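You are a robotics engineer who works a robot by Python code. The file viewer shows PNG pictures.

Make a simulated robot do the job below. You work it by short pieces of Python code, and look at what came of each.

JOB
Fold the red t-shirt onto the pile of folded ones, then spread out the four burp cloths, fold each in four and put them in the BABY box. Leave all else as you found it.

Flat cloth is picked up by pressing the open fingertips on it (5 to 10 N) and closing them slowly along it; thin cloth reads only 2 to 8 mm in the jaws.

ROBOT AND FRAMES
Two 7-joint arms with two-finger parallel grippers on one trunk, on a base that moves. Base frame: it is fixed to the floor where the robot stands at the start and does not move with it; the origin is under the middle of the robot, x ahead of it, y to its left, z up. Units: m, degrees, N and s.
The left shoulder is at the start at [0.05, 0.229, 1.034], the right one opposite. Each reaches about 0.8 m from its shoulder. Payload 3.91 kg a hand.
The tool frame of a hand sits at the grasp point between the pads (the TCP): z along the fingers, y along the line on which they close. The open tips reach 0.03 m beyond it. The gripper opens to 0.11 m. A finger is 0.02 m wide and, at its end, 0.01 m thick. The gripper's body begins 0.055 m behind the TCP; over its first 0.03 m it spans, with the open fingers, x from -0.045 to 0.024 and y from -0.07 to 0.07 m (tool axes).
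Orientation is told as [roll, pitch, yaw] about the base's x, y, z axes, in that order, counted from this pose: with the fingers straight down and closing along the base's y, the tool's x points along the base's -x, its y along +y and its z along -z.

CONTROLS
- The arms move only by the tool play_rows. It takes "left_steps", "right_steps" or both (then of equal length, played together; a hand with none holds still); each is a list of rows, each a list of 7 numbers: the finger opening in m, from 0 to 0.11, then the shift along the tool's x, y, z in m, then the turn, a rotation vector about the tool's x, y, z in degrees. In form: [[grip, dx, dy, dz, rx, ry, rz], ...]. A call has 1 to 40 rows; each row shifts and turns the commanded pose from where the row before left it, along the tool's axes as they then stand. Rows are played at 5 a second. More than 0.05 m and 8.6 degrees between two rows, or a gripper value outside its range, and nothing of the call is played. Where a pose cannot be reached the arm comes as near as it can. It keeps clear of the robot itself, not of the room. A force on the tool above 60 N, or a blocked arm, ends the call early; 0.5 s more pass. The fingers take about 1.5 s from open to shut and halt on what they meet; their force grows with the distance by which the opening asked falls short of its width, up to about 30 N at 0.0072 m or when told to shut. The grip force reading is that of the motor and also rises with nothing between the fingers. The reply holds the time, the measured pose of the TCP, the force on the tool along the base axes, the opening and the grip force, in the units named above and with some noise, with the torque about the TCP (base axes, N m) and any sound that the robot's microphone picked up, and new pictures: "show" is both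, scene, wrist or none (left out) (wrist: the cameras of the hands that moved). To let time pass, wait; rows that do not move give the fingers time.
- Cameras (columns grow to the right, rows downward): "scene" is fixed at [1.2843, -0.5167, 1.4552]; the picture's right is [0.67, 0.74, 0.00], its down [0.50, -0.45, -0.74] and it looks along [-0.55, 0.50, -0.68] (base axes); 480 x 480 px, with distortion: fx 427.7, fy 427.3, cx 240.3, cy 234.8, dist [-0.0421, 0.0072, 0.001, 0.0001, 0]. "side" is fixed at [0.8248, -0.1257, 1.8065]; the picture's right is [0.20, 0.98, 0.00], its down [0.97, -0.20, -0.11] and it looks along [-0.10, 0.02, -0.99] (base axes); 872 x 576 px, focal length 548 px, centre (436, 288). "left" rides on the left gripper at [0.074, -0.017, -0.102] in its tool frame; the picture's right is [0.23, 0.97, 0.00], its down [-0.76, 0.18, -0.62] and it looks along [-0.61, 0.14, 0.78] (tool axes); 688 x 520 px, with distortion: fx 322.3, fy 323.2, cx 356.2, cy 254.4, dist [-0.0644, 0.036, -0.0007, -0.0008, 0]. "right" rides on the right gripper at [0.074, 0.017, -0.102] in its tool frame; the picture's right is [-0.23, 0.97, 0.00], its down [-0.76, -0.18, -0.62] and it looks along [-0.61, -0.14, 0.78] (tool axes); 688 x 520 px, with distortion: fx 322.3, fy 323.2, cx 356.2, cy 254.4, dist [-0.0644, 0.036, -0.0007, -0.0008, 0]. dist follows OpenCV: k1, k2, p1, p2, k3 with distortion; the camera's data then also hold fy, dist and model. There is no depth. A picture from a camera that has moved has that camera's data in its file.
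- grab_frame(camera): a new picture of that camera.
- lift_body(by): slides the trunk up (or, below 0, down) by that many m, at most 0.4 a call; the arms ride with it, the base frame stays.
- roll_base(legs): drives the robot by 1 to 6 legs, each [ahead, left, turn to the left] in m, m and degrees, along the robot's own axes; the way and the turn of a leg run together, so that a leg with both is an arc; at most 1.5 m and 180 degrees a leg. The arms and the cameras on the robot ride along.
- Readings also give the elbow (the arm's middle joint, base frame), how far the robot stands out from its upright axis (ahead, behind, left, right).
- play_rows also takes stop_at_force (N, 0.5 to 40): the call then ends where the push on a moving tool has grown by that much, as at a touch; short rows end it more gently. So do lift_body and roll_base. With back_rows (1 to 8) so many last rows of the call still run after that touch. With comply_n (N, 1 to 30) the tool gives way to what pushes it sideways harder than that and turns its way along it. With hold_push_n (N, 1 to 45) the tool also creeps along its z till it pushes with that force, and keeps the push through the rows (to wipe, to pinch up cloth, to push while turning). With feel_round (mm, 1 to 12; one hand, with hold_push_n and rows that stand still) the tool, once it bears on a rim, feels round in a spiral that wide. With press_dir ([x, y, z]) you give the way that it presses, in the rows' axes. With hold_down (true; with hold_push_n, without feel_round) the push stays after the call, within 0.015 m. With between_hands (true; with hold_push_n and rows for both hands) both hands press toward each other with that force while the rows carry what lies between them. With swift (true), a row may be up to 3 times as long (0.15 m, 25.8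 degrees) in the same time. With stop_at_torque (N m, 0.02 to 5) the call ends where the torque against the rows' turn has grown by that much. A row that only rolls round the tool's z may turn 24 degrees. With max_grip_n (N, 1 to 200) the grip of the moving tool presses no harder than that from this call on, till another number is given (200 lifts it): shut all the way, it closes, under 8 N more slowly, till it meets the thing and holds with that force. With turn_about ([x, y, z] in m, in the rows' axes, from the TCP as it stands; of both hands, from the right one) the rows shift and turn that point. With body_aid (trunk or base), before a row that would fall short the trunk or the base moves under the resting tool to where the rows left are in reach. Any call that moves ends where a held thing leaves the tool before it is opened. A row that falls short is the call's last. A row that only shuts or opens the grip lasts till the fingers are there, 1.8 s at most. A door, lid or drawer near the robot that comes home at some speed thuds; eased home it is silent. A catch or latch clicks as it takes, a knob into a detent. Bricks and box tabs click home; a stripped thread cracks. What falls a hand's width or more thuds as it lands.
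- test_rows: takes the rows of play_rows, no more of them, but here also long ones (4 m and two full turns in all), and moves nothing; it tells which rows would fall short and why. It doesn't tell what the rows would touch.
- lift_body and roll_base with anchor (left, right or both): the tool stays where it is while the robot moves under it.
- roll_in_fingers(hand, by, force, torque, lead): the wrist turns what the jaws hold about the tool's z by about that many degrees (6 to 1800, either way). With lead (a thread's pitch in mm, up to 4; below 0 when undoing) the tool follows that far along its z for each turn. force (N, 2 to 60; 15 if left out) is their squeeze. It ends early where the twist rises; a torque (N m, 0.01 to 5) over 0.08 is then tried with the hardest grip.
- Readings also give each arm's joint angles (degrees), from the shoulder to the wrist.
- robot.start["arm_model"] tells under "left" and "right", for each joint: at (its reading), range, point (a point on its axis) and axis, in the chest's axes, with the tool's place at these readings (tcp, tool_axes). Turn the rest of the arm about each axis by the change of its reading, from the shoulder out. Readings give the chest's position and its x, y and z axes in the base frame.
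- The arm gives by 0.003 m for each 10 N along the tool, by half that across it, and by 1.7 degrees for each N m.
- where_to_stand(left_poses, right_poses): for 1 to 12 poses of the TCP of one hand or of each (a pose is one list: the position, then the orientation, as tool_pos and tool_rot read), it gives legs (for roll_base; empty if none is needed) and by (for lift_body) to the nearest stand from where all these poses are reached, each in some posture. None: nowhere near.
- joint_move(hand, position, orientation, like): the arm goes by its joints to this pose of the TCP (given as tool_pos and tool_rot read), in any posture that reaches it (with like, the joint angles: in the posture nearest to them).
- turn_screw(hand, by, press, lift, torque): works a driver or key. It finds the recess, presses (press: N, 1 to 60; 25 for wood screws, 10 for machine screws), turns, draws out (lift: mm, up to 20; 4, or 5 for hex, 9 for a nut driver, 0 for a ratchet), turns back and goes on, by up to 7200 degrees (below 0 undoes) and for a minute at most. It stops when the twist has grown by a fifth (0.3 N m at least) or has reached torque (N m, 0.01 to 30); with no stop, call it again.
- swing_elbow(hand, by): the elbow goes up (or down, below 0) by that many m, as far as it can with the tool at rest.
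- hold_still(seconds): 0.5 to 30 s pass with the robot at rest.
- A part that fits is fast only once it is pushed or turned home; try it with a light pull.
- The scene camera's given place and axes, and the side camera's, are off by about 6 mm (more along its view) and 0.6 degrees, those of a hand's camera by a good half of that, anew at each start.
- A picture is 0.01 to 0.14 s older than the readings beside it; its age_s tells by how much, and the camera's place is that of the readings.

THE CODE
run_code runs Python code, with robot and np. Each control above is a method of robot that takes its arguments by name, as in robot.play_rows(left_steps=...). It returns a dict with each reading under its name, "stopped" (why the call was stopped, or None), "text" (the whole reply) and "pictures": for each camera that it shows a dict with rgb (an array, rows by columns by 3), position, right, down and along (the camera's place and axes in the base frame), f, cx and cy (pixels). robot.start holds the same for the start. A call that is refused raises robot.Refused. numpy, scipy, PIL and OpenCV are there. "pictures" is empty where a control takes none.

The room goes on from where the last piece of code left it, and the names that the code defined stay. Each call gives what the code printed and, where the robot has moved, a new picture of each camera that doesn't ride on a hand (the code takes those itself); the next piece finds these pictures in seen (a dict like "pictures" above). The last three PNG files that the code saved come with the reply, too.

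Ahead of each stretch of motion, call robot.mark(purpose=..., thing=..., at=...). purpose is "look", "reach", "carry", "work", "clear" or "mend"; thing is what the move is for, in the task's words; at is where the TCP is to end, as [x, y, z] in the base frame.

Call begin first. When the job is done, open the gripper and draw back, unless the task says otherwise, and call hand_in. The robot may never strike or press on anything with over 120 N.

Request:
begin()

```text
The code runs in /workdir/runs/start0.
clock: 0.0
left_tool_pos: [0.4578, 0.2106, 1.0331]
left_tool_rot: [0.0, 0.4, 0.4]
left_ft_force: [0.0, 0.0, 0.0]
left_wrist_torque: [0.0, 0.0, 0.0]
left_finger_gap: 0.1098
left_grasp_force: 0.0
left_joint angles: [125.6, 41.9, -105.3, 92.5, 116.7, -98.3, 49.3]
left_elbow: [0.251, 0.4221, 1.1719]
right_tool_pos: [0.4005, -0.1187, 0.9811]
right_tool_rot: [0.2, 0.4, -0.3]
right_ft_force: [0.0, 0.0, 0.0]
right_wrist_torque: [0.0, 0.0, 0.0]
right_finger_gap: 0.1098
right_grasp_force: 0.0
right_joint angles: [111.5, 36.4, -90.3, 107.5, -69.3, 96.5, -107.4]
right_elbow: [0.2929, -0.3971, 1.13]
trunk travel left (down, up): [-0.254, 0.249]
robot x, y, heading: [-0.0014, -0.0011, -0.1]
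stands out: [0.5, 0.3, 0.49, 0.45]
chest position: [0.0001, -0.0, 1.0345]
chest axes: [[1.0, 0.0, 0.0], [0.0, 1.0, 0.0], [0.0, 0.0, 1.0]]
at 0 s; pictures: scene, side
```

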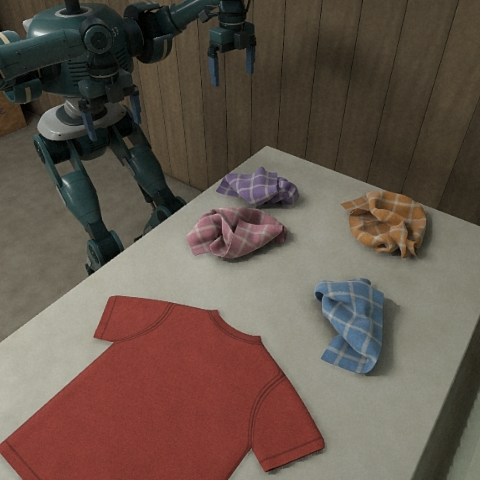

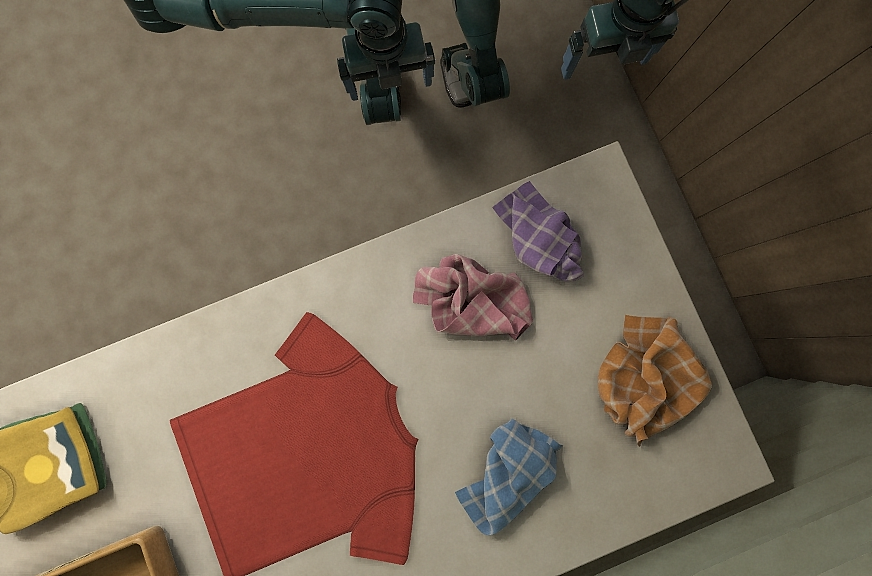

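```python
import numpy as np, cv2, json
from PIL import Image
s=robot.start
for k,v in s.items():
    if k=='pictures':
        for c,p in v.items():
            print(c,{a:(b if a!='rgb' else b.shape) for a,b in p.items()})
    elif k!='text': print(k,v)
print([m for m in dir(robot) if not m.startswith('_')])
for c in ['left','right']:
    r=robot.grab_frame(camera=c)
    p=r['pictures'][c]
    print({a:(b if a!='rgb' else b.shape) for a,b in p.items()})
    Image.fromarray(p['rgb']).save(f'{c}.png')
im=s['pictures']['side']['rgb']
Image.fromarray(im).resize((1744,1152),Image.LANCZOS).save('side.png')
```

```text
stopped None
clock 0.0
left_tool_pos [0.4578, 0.2106, 1.0331]
left_tool_rot [0.0, 0.4, 0.4]
left_ft_force [0.0, 0.0, 0.0]
left_wrist_torque [0.0, 0.0, 0.0]
left_finger_gap 0.1098
left_grasp_force 0.0
left_joint angles [125.6, 41.9, -105.3, 92.5, 116.7, -98.3, 49.3]
left_elbow [0.251, 0.4221, 1.1719]
right_tool_pos [0.4005, -0.1187, 0.9811]
right_tool_rot [0.2, 0.4, -0.3]
right_ft_force [0.0, 0.0, 0.0]
right_wrist_torque [0.0, 0.0, 0.0]
right_finger_gap 0.1098
right_grasp_force 0.0
right_joint angles [111.5, 36.4, -90.3, 107.5, -69.3, 96.5, -107.4]
right_elbow [0.2929, -0.3971, 1.13]
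trunk travel left (down, up) [-0.254, 0.249]
robot x, y, heading [-0.0014, -0.0011, -0.1]
stands out [0.5, 0.3, 0.49, 0.45]
chest position [0.0001, -0.0, 1.0345]
chest axes [[1.0, 0.0, 0.0], [0.0, 1.0, 0.0], [0.0, 0.0, 1.0]]
scene {'position': array([ 1.2843, -0.5167,  1.4552]), 'right': array([0.6722, 0.7404, 0.    ]), 'down': array([ 0.5005, -0.4544, -0.7369]), 'along': array([-0.5456,  0.4953, -0.676 ]), 'f': 427.7, 'cx': 240.3, 'cy': 234.8, 'fy': 427.3, 'dist': array([-0.0421,  0.0072,  0.001 ,  0.0001,  0.    ]), 'model': 'radial', 'age_s': 0.071, 'rgb': (480, 480, 3)}
right {'position': array([ 0.3264, -0.101 ,  1.0836]), 'right': array([0.2317, 0.9727, 0.0011]), 'down': array([ 0.7656, -0.1831,  0.6168]), 'along': array([ 0.6002, -0.142 , -0.7872]), 'f': 322.3, 'cx': 356.2, 'cy': 254.4, 'fy': 323.2, 'dist': array([-0.0644,  0.036 , -0.0007, -0.0008,  0.    ]), 'model': 'radial', 'age_s': 0.044, 'rgb': (520, 688, 3)}
left {'position': array([0.3848, 0.1924, 1.1353]), 'right': array([-0.2344,  0.9721,  0.0014]), 'down': array([0.7651, 0.1835, 0.6173]), 'along': array([ 0.5998,  0.1457, -0.7868]), 'f': 322.3, 'cx': 356.2, 'cy': 254.4, 'fy': 323.2, 'dist': array([-0.0644,  0.036 , -0.0007, -0.0008,  0.    ]), 'model': 'radial', 'age_s': 0.038, 'rgb': (520, 688, 3)}
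side {'position': array([ 0.8248, -0.1257,  1.8065]), 'right': array([0.1967, 0.9805, 0.    ]), 'down': array([ 0.975 , -0.1956, -0.1054]), 'along': array([-0.1033,  0.0207, -0.9944]), 'f': 548.3, 'cx': 436.0, 'cy': 288.0, 'age_s': 0.045, 'rgb': (576, 872, 3)}
arm_model {'left': {'at': [125.61, 41.92, -105.32, 92.49, 116.67, -98.34, 49.32], 'range': [[-66.0, 170.0], [-23.0, 147.0], [-147.0, 147.0], [2.0, 144.0], [-164.0, 164.0], [-115.0, 115.0], [-172.0, 172.0]], 'point': [[0.05, 0.1646, 0.0], [0.05, 0.229, 0.0], [0.1063, 0.2911, 0.0403], [0.2511, 0.4218, 0.1375], [0.3262, 0.3629, 0.1599], [0.459, 0.2107, 0.1888], [0.4586, 0.2107, 0.1338]], 'axis': [[0.0, -1.0, 0.0], [-0.5823, 0.0, 0.813], [-0.6049, -0.6681, -0.4333], [0.4181, 0.1966, -0.8869], [-0.6508, 0.746, -0.1415], [-0.754, -0.6568, 0.0051], [0.0062, 0.0006, 1.0]], 'slides': [False, False, False, False, False, False, False], 'tcp': [0.4578, 0.2106, -0.0012], 'tool_axes': [[-1.0, -0.0066, 0.0062], [-0.0066, 1.0, -0.0005], [-0.0062, -0.0006, -1.0]]}, 'right': {'at': [111.46, 36.36, -90.25, 107.51, -69.27, 96.52, -107.37], 'range': [[-66.0, 170.0], [-23.0, 147.0], [-147.0, 147.0], [2.0, 144.0], [-164.0, 164.0], [-115.0, 115.0], [-172.0, 172.0]], 'point': [[0.05, -0.1646, 0.0], [0.05, -0.229, 0.0], [0.1197, -0.2841, 0.0274], [0.2934, -0.3967, 0.0956], [0.34, -0.3123, 0.1135], [0.4017, -0.1192, 0.1368], [0.4014, -0.1191, 0.0818]], 'axis': [[0.0, -1.0, 0.0], [0.3659, 0.0, -0.9306], [0.7495, -0.5928, 0.2947], [-0.3635, 0.0036, 0.9316], [0.3023, 0.9463, 0.1143], [-0.9528, 0.3035, 0.007], [-0.0064, 0.0028, -1.0]], 'slides': [False, False, False, False, False, False, False], 'tcp': [0.4005, -0.1187, -0.0532], 'tool_axes': [[-1.0, 0.0052, 0.0065], [0.0052, 1.0, 0.0028], [-0.0064, 0.0028, -1.0]]}}
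['Refused', 'start']
{'position': array([0.3848, 0.1924, 1.1353]), 'right': array([-0.2344,  0.9721,  0.0014]), 'down': array([0.7651, 0.1835, 0.6173]), 'along': array([ 0.5998,  0.1457, -0.7868]), 'f': 322.3, 'cx': 356.2, 'cy': 254.4, 'fy': 323.2, 'dist': array([-0.0644,  0.036 , -0.0007, -0.0008,  0.    ]), 'model': 'radial', 'age_s': 0.038, 'rgb': (520, 688, 3)}
{'position': array([ 0.3264, -0.101 ,  1.0836]), 'right': array([0.2317, 0.9727, 0.0011]), 'down': array([ 0.7656, -0.1831,  0.6168]), 'along': array([ 0.6002, -0.142 , -0.7872]), 'f': 322.3, 'cx': 356.2, 'cy': 254.4, 'fy': 323.2, 'dist': array([-0.0644,  0.036 , -0.0007, -0.0008,  0.    ]), 'model': 'radial', 'age_s': 0.044, 'rgb': (520, 688, 3)}
at 0 s; pictures: left.png, right.png, side.png
```

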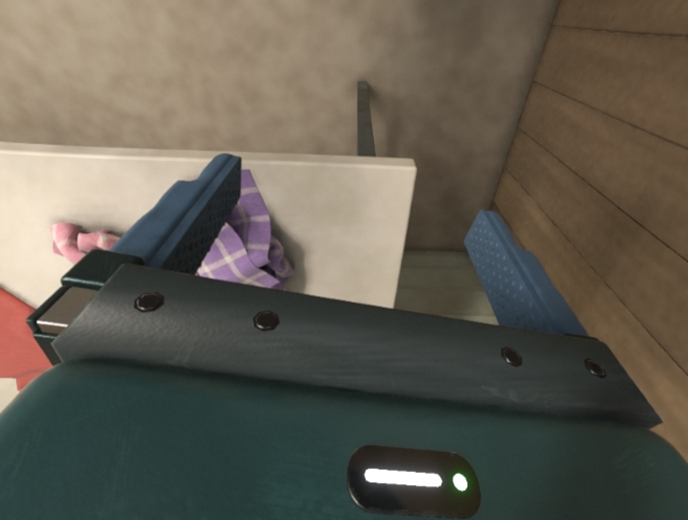

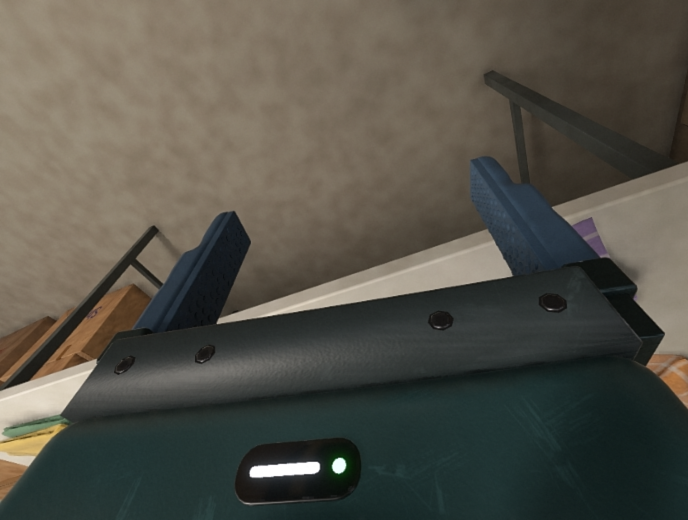

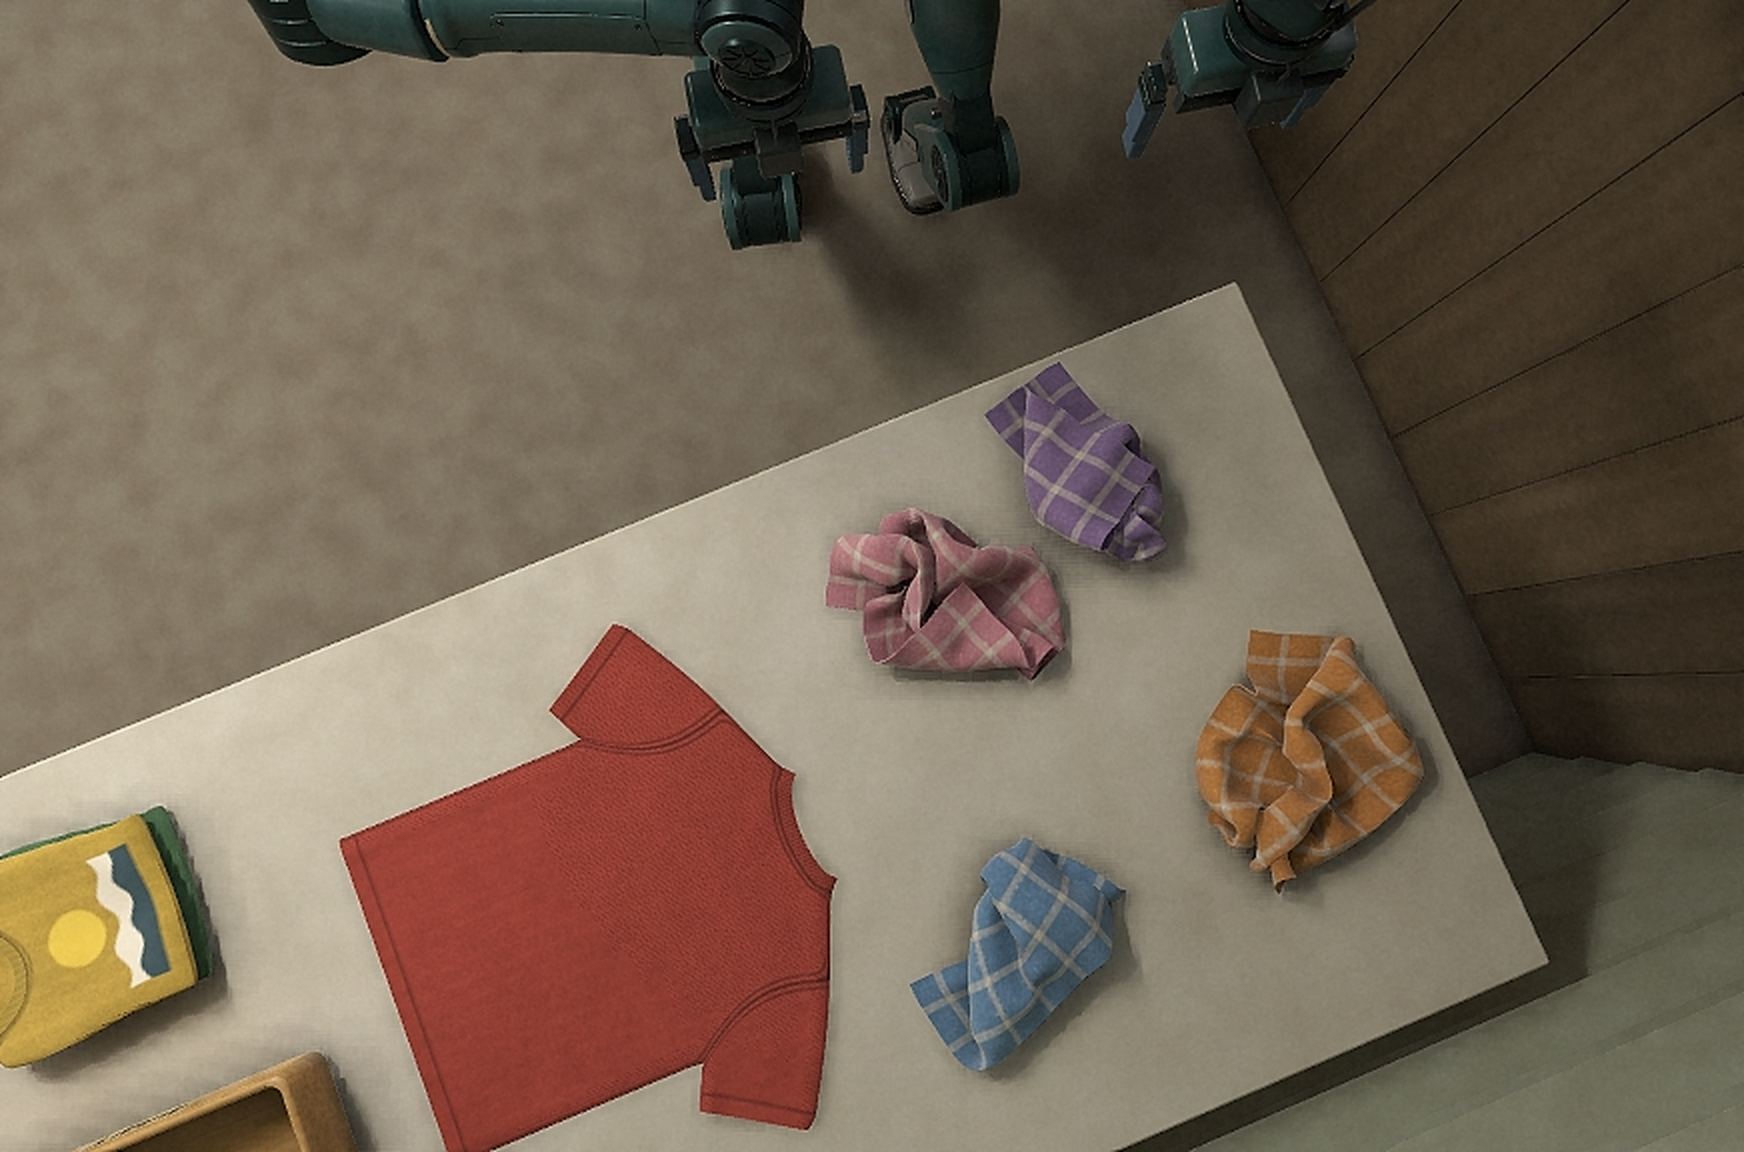

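```python
def ray(p,u,v):
    f=p['f']; fy=p.get('fy',f)
    if 'dist' in p and p['dist'] is not None:
        K=np.array([[f,0,p['cx']],[0,fy,p['cy']],[0,0,1.]])
        x,y=cv2.undistortPoints(np.array([[[u,v]]],float),K,np.array(p['dist'],float))[0,0]
    else: x,y=(u-p['cx'])/f,(v-p['cy'])/fy
    d=np.array(p['along'])+x*np.array(p['right'])+y*np.array(p['down'])
    return np.array(p['position']),d/np.linalg.norm(d)
def proj(p,P):
    P=np.asarray(P,float); d=P-np.array(p['position'])
    z=d@np.array(p['along']); x=d@np.array(p['right'])/z; y=d@np.array(p['down'])/z
    if 'dist' in p and p['dist'] is not None:
        k1,k2,p1,p2,k3=p['dist']; r2=x*x+y*y; k=1+k1*r2+k2*r2*r2+k3*r2**3
        x,y=x*k+2*p1*x*y+p2*(r2+2*x*x), y*k+p1*(r2+2*y*y)+2*p2*x*y
    u=x*p['f']+p['cx']; v=y*p.get('fy',p['f'])+p['cy']
    u=np.where(z>0.02,u,-1e4)
    return np.stack([u,v],-1)
def tri(obs):
    A=np.zeros((3,3));b=np.zeros(3);rs=[]
    for p,u,v in obs:
        o,d=ray(p,u,v); M=np.eye(3)-np.outer(d,d);A+=M;b+=M@o;rs.append((o,M))
    X=np.linalg.solve(A,b)
    return X,[np.linalg.norm(M@(X-o)) for o,M in rs]
def onz(p,u,v,z):
    o,d=ray(p,u,v); return o+d*(z-o[2])/d[2]
P0=s['pictures']
np.set_printoptions(precision=4,suppress=True)
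prs=[((618,141.5),(267,146)),((308,312),(110,296)),((275.5,355),(94,337)),((170.5,420),(0,445)),((350.5,555),(264.5,471)),((404,564.5),(325,447)),((418,439),(260,337)),((397,386.5),(217,310)),((455.5,492),(321,358)),((625.5,315),(341.5,204))]
for a,b in prs:
    print(a,tri([(P0['side'],*a),(P0['scene'],*b)]))
print(tri([(P0['side'],618,141.5),(P0['scene'],267,146),(P0['left'],415,160)]))
Image.fromarray(P0['scene']['rgb']).resize((1200,1200),Image.LANCZOS).save('scene.png')
```

```text
(618, 141.5) (array([0.5107, 0.2933, 0.7902]), [np.float64(0.00011583611631062886), np.float64(0.00011583611631062792)])
(308, 312) (array([ 0.7167, -0.3453,  0.8006]), [np.float64(0.0015286442662366922), np.float64(0.0015286442662366068)])
(275.5, 355) (array([ 0.7827, -0.4158,  0.8026]), [np.float64(0.0009453158606138851), np.float64(0.0009453158606137433)])
(170.5, 420) (array([ 0.8609, -0.616 ,  0.8057]), [np.float64(0.00149257485695625), np.float64(0.0014925748569561915)])
(350.5, 555) (array([ 1.1498, -0.3453,  0.8046]), [np.float64(0.0022847393139383966), np.float64(0.0022847393139385237)])
(404, 564.5) (array([ 1.1852, -0.2562,  0.802 ]), [np.float64(0.0012817479920433734), np.float64(0.0012817479920432218)])
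(418, 439) (array([ 0.9805, -0.1911,  0.7972]), [np.float64(0.0012722529456368017), np.float64(0.0012722529456367945)])
(397, 386.5) (array([ 0.8818, -0.2102,  0.7979]), [np.float64(0.0009092916188226687), np.float64(0.000909291618822638)])
(455.5, 492) (array([ 1.0835, -0.1435,  0.7988]), [np.float64(0.0014639187526278067), np.float64(0.001463918752627661)])
(625.5, 315) (array([0.8376, 0.2278, 0.7965]), [np.float64(5.0923372727625355e-05), np.float64(5.092337272772157e-05)])
(array([0.5076, 0.2938, 0.7861]), [np.float64(0.0023517321825630073), np.float64(0.002845163968100817), np.float64(0.004558182254891861)])
at 0 s; pictures: scene.png
```

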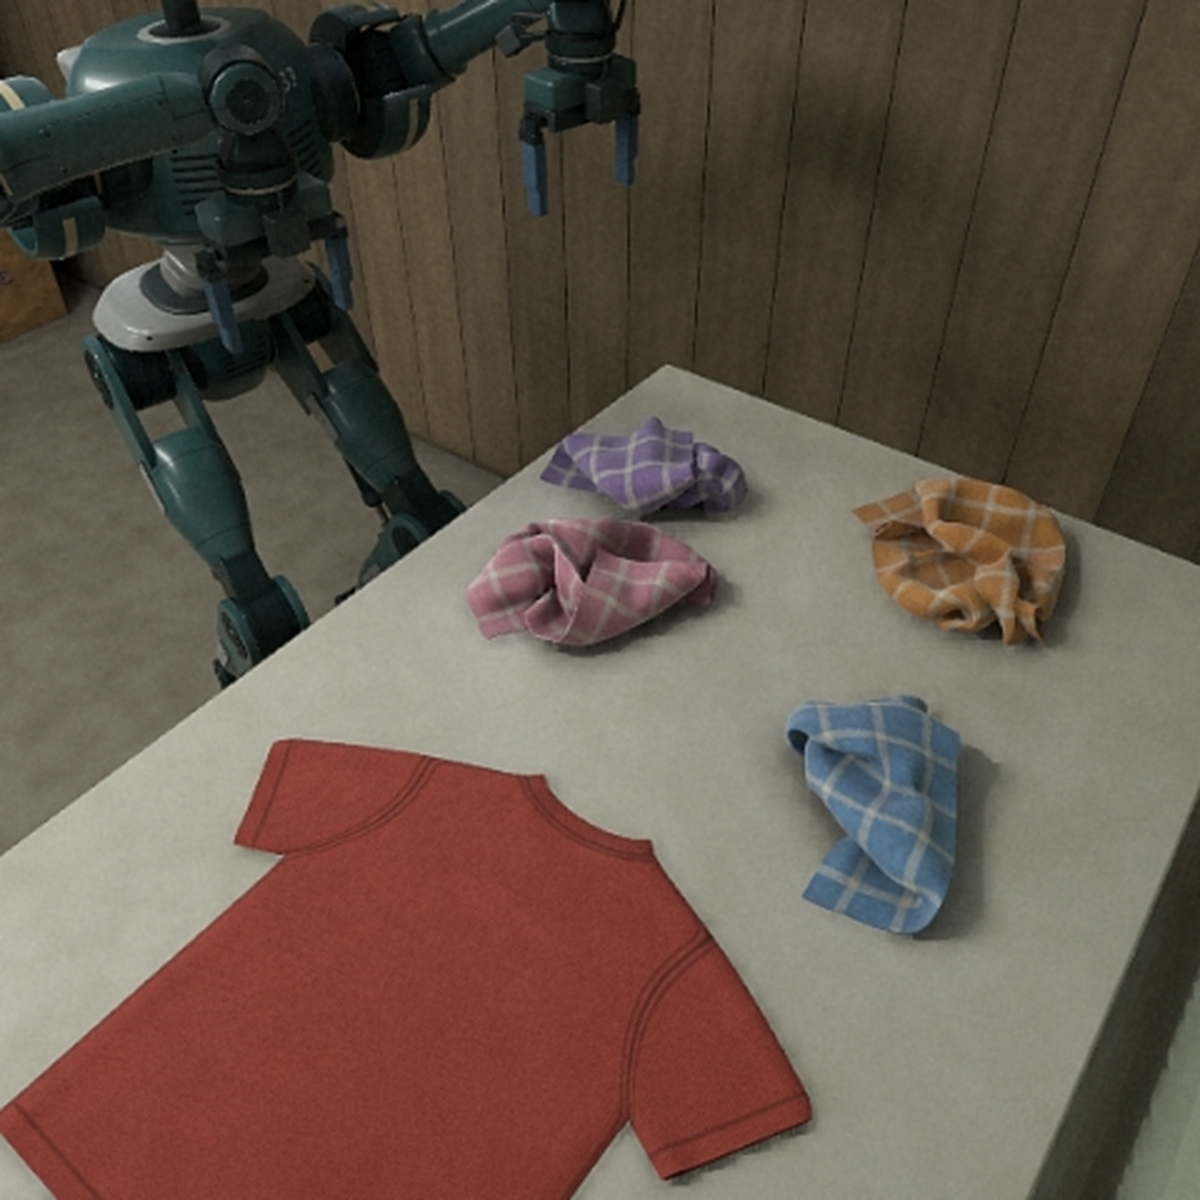

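```python
ZT=0.79
A=onz(P0['side'],618,141.5,ZT);B=onz(P0['side'],0,388,ZT);C=onz(P0['side'],774,481.5,ZT);D=onz(P0['side'],557,576,ZT)
print(A,B,C,D)
print(np.degrees(np.arctan2(*(A-B)[[1,0]]))-90,np.degrees(np.arctan2(*(C-A)[[1,0]])),np.degrees(np.arctan2(*(C-D)[[1,0]]))-90, np.linalg.norm(C-A))
TH=np.radians(np.degrees(np.arctan2(*(A-B)[[1,0]]))-90)
EU=np.array([np.cos(TH),np.sin(TH),0]);EV=np.array([-np.sin(TH),np.cos(TH),0]);ORG=np.array([A[0],A[1],0])
def W(u,v,z=0): return ORG+u*EU+v*EV+np.array([0,0,z])
def T(P): d=np.asarray(P,float)-ORG; return np.array([d@EU,d@EV,d[2]])
def ortho(p,u0,u1,v0,v1,z=ZT,res=0.001,grid=0.1,name=None):
    # image: up = +u (away from robot), left = +v
    us=np.arange(u1,u0,-res); vs=np.arange(v1,v0,-res)
    U,V=np.meshgrid(us,vs,indexing='ij')
    Pw=ORG+U[...,None]*EU+V[...,None]*EV+np.array([0,0,z])
    uv=proj(p,Pw).astype(np.float32)
    im=cv2.remap(p['rgb'],uv[...,0],uv[...,1],cv2.INTER_CUBIC)
    if grid:
        ov=im.copy()
        for u in np.arange(np.ceil(u0/grid-1e-6)*grid,u1,grid):
            y=int(round((u1-u)/res)); cv2.line(ov,(0,y),(im.shape[1],y),(0,255,255),1)
        for v in np.arange(np.ceil(v0/grid-1e-6)*grid,v1,grid):
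            x=int(round((v1-v)/res)); cv2.line(ov,(x,0),(x,im.shape[0]),(0,255,255),1)
        im=cv2.addWeighted(ov,0.25,im,0.75,0)
        for u in np.arange(np.ceil(u0/grid-1e-6)*grid,u1,grid):
            y=int(round((u1-u)/res)); cv2.putText(im,f'{u:.2f}',(2,y-2),0,0.42,(255,255,0),1)
        for v in np.arange(np.ceil(v0/grid-1e-6)*grid,v1,grid):
            x=int(round((v1-v)/res)); cv2.putText(im,f'{v:.2f}',(x+2,12),0,0.42,(255,255,0),1)
    if name: Image.fromarray(im).save(name)
    return im
ortho(P0['side'],-0.2,0.8,-1.6,0.1,name='o_side.png');
ortho(P0['right'],-0.2,0.8,-2.0,0.1,res=0.0015,name='o_right.png');
print('robot',T([0,0,0]),np.degrees(TH))
Image.fromarray(P0['right']['rgb'][200:520,0:260]).resize((1040,1280),Image.LANCZOS).save('r.png')
```

```text
[0.5108 0.2934 0.79  ] [ 0.7427 -0.9226  0.79  ] [1.1815 0.4223 0.79  ] [1.2627 0.0044 0.79  ]
10.797633781642574 10.870284026449141 10.99144761078476 0.6830465285460848
robot [-0.5567 -0.1926  0.    ] 10.797633781642574
at 0 s; pictures: o_side.png, o_right.png, r.png
```

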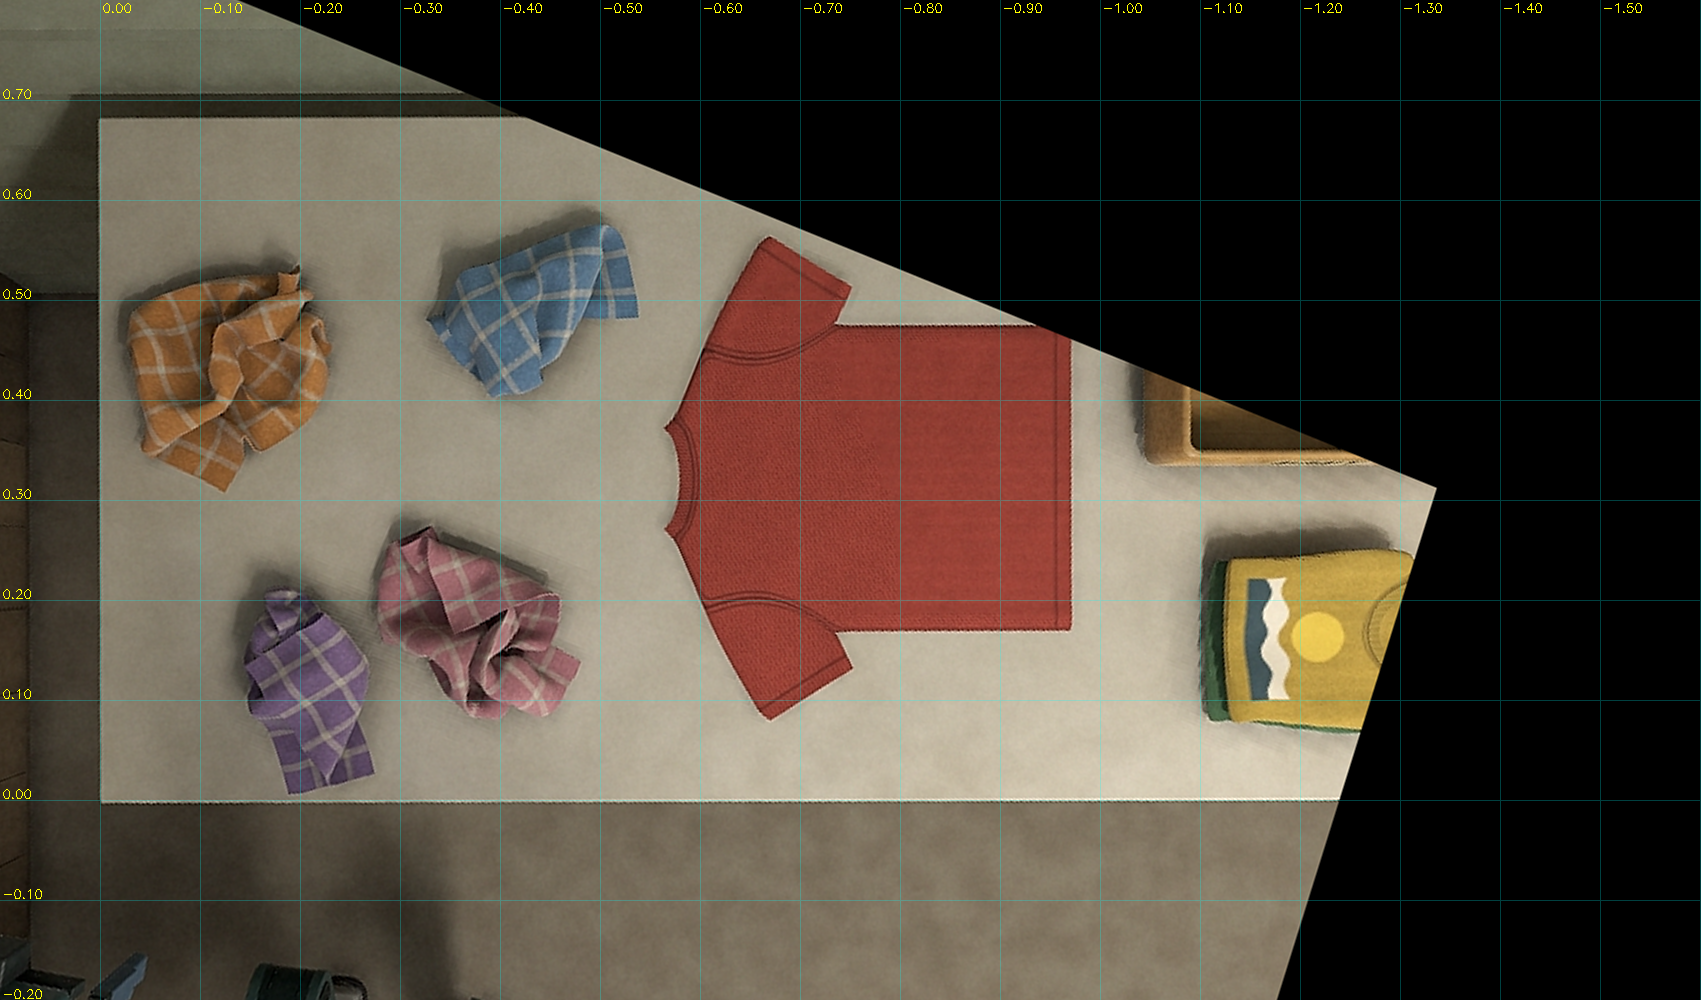

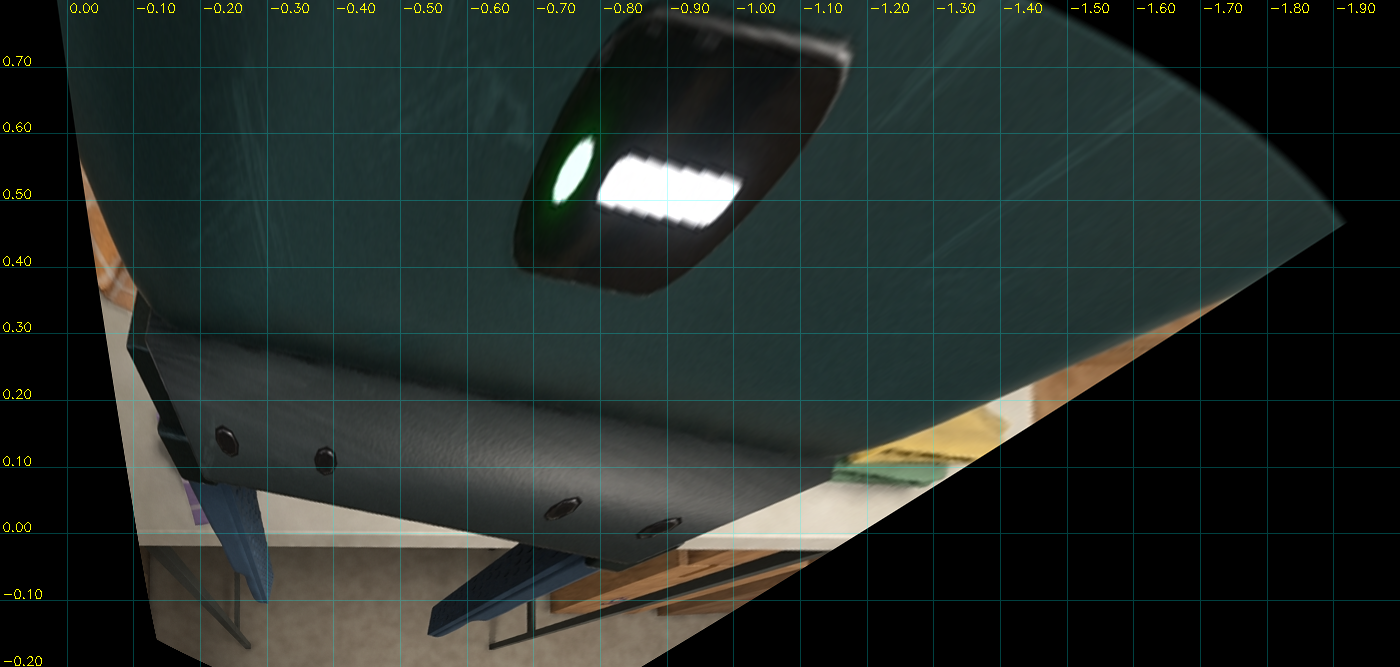

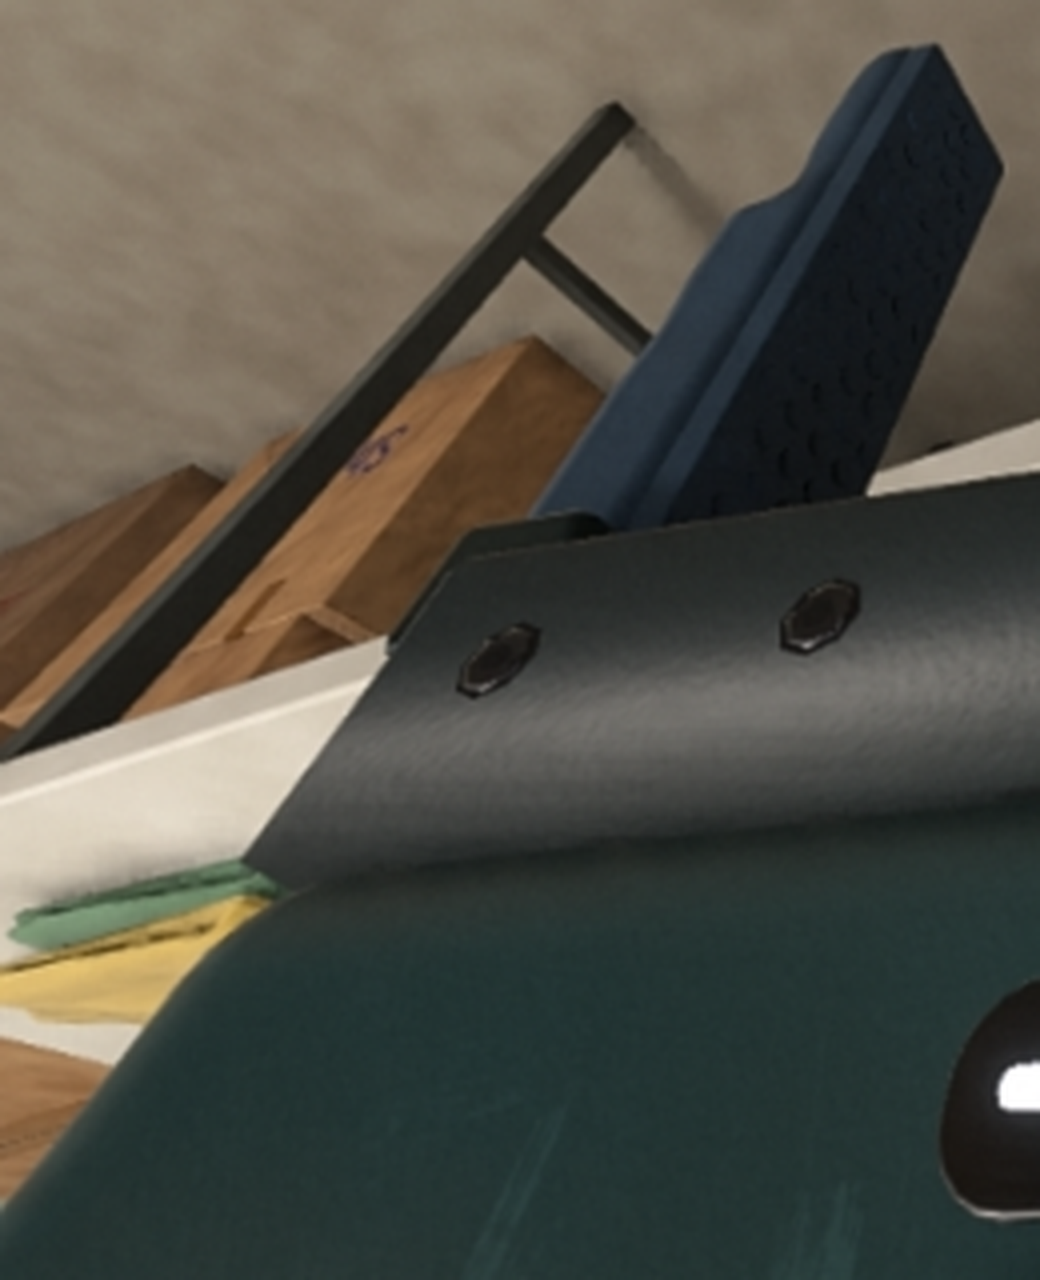

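```python
import time
print('wall',T(onz(P0['side'],645,100,0)),T(onz(P0['side'],765,375,0)))
print('leg L',T(onz(P0['right'],487,75,0)),T(onz(P0['left'],363,83,0)))
print('leg R',T(onz(P0['right'],154,228,0)))
print('box floor',T(onz(P0['right'],133,284,0)),T(onz(P0['right'],48,316,0)))
print('knee R',tri([(P0['side'],381,108),(P0['scene'],104,250)]))
print('knee L',tri([(P0['side'],490,85),(P0['scene'],170,205)]))
for z in [0.6,0.7,0.75,0.8,0.85]:
    print(z,onz(P0['scene'],60,139,z),onz(P0['scene'],110,125,z))
im=P0['scene']['rgb'].copy()
im=np.array(Image.fromarray(im[0:300,0:240]).resize((960,1200),Image.LANCZOS))
im=np.clip(255*(im/255.)**0.6,0,255).astype(np.uint8)
for z in np.arange(0.1,1.3,0.1):
    for x,c in [(0,(255,0,0)),(0.1,(255,255,0)),(0.2,(0,255,0))]:
        q=proj(P0['scene'],[x,0,z])*4; cv2.circle(im,(int(q[0]),int(q[1])),3,c,-1)
        if x==0: cv2.putText(im,f'{z:.1f}',(int(q[0])-30,int(q[1])),0,0.5,c,1)
for y in [-0.2,-0.1,0,0.1,0.2]:
    for x in [0,0.1,0.2]:
        q=proj(P0['scene'],[x,y,0.79])*4; cv2.circle(im,(int(q[0]),int(q[1])),3,(0,255,255),-1)
Image.fromarray(im).save('r.png')
im=P0['side']['rgb'][0:200,280:600]
im=np.array(Image.fromarray(im).resize((1280,800),Image.LANCZOS));im=np.clip(255*(im/255.)**0.6,0,255).astype(np.uint8)
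Image.fromarray(im).save('r2.png')
```

```text
wall [-0.2786  0.5121  0.    ] [0.7208 0.4871 0.    ]
leg L [ 0.0556 -0.0567  0.    ] [ 0.0526 -0.0427  0.    ]
leg R [ 0.0567 -1.3968  0.    ]
box floor [ 0.2502 -1.7307  0.    ] [ 0.235  -2.3206  0.    ]
knee R (array([ 0.1729, -0.1495,  0.4011]), [np.float64(0.004969835797064897), np.float64(0.004969835797064922)])
knee L (array([0.1938, 0.1333, 0.4641]), [np.float64(0.009438145132772876), np.float64(0.009438145132772826)])
0.6 [-0.3041 -0.0411  0.6   ] [-0.2696  0.1633  0.6   ]
0.7 [-0.1183 -0.0967  0.7   ] [-0.0879  0.0838  0.7   ]
0.75 [-0.0255 -0.1245  0.75  ] [0.003 0.044 0.75 ]
0.8 [ 0.0674 -0.1523  0.8   ] [0.0938 0.0043 0.8   ]
0.85 [ 0.1603 -0.1801  0.85  ] [ 0.1847 -0.0355  0.85  ]
at 0 s; pictures: r.png, r2.png
```

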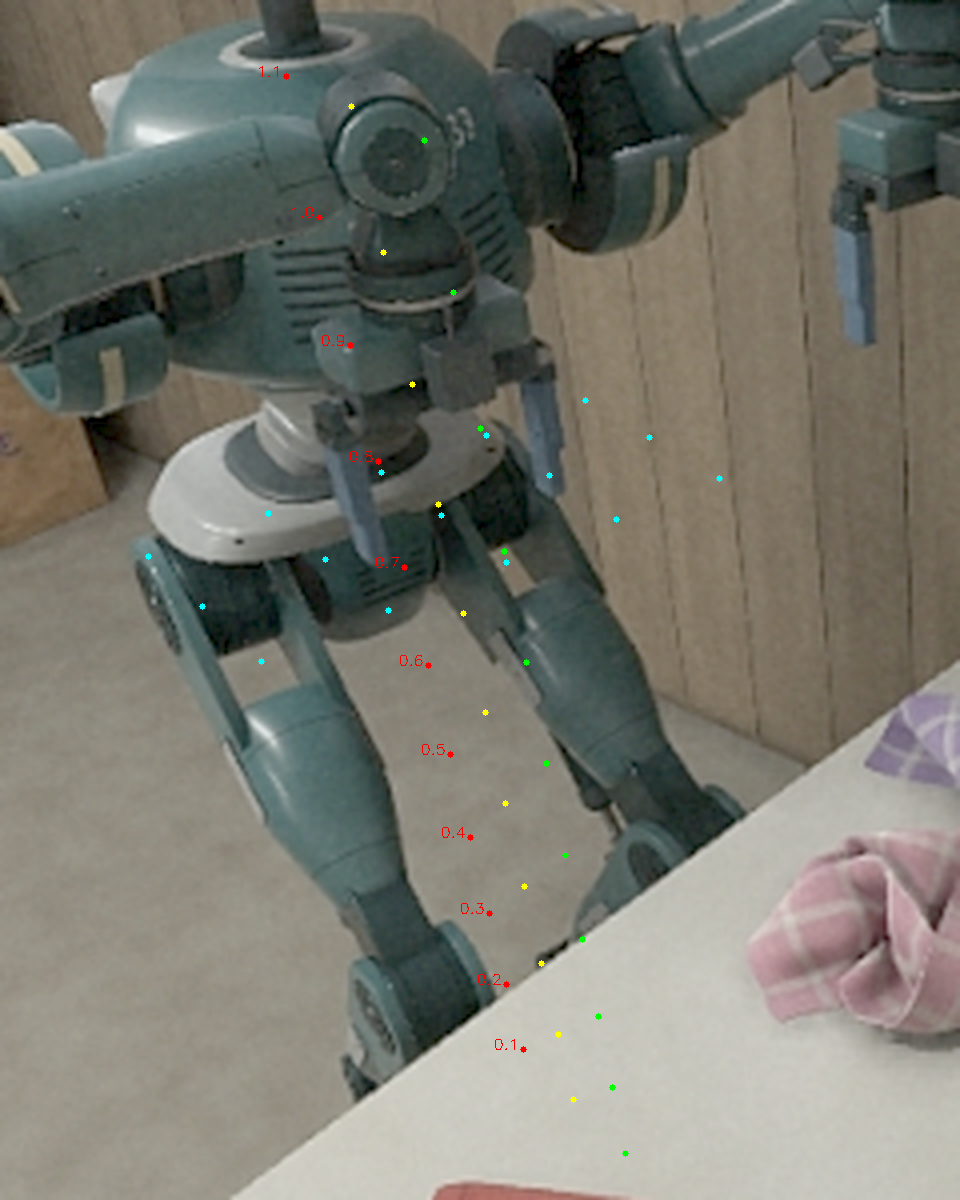

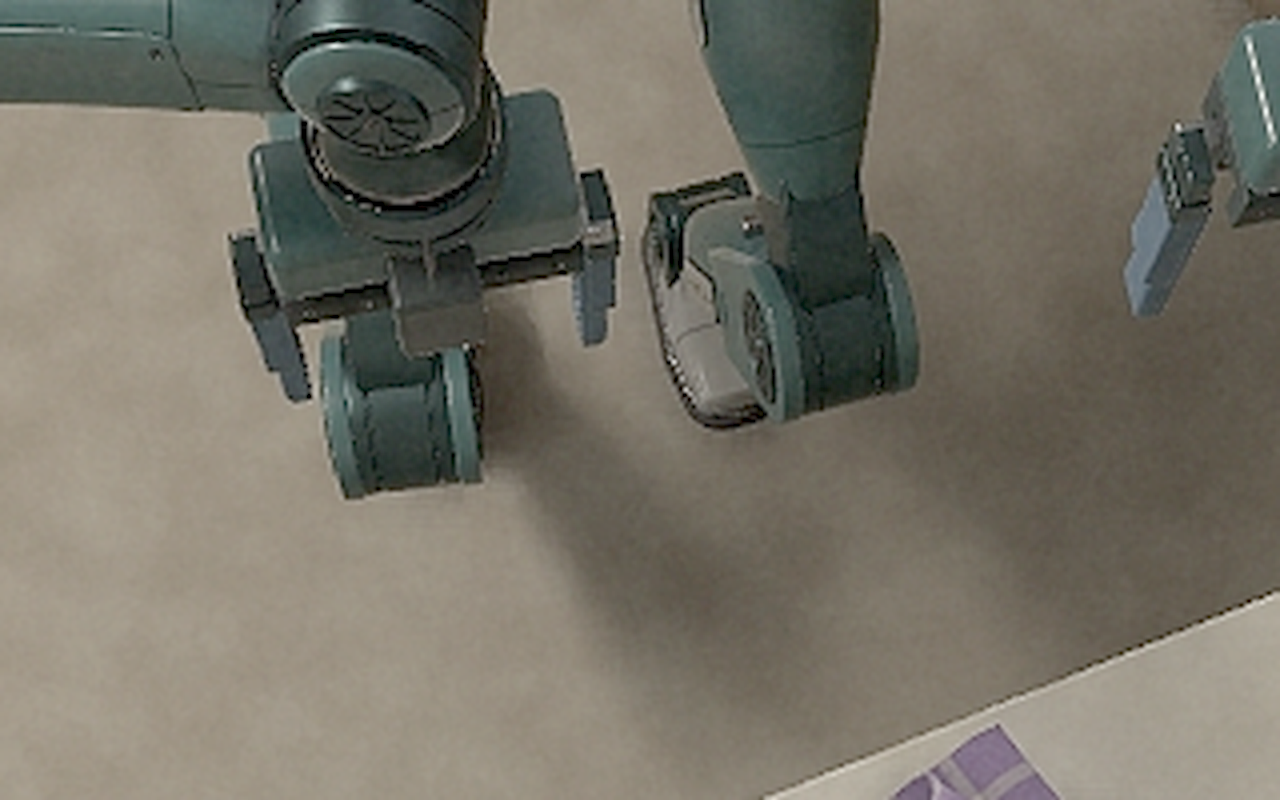

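```python
def avg(cam,n=6):
    ps=[robot.grab_frame(camera=cam)['pictures'][cam] for _ in range(n)]
    p=dict(ps[-1]); p['rgb']=np.clip(np.mean([q['rgb'].astype(float) for q in ps],0)+0.5,0,255).astype(np.uint8); return p
def crop(p,x0,y0,x1,y1,k=5,name=None,gam=0.8):
    im=np.array(Image.fromarray(p['rgb'][y0:y1,x0:x1]).resize(((x1-x0)*k,(y1-y0)*k),Image.LANCZOS))
    im=np.clip(255*(im/255.)**gam,0,255).astype(np.uint8)
    if name: Image.fromarray(im).save(name)
    return im
S0=avg('side');C0=avg('scene')
crop(S0,400,170,730,460,5,'a.png');crop(C0,175,150,450,390,6,'b.png');crop(S0,0,380,260,576,6,'c.png');
print(robot.grab_frame(camera='side')['text'])
```

```text
taken
at 0 s; pictures: a.png, b.png, c.png
```

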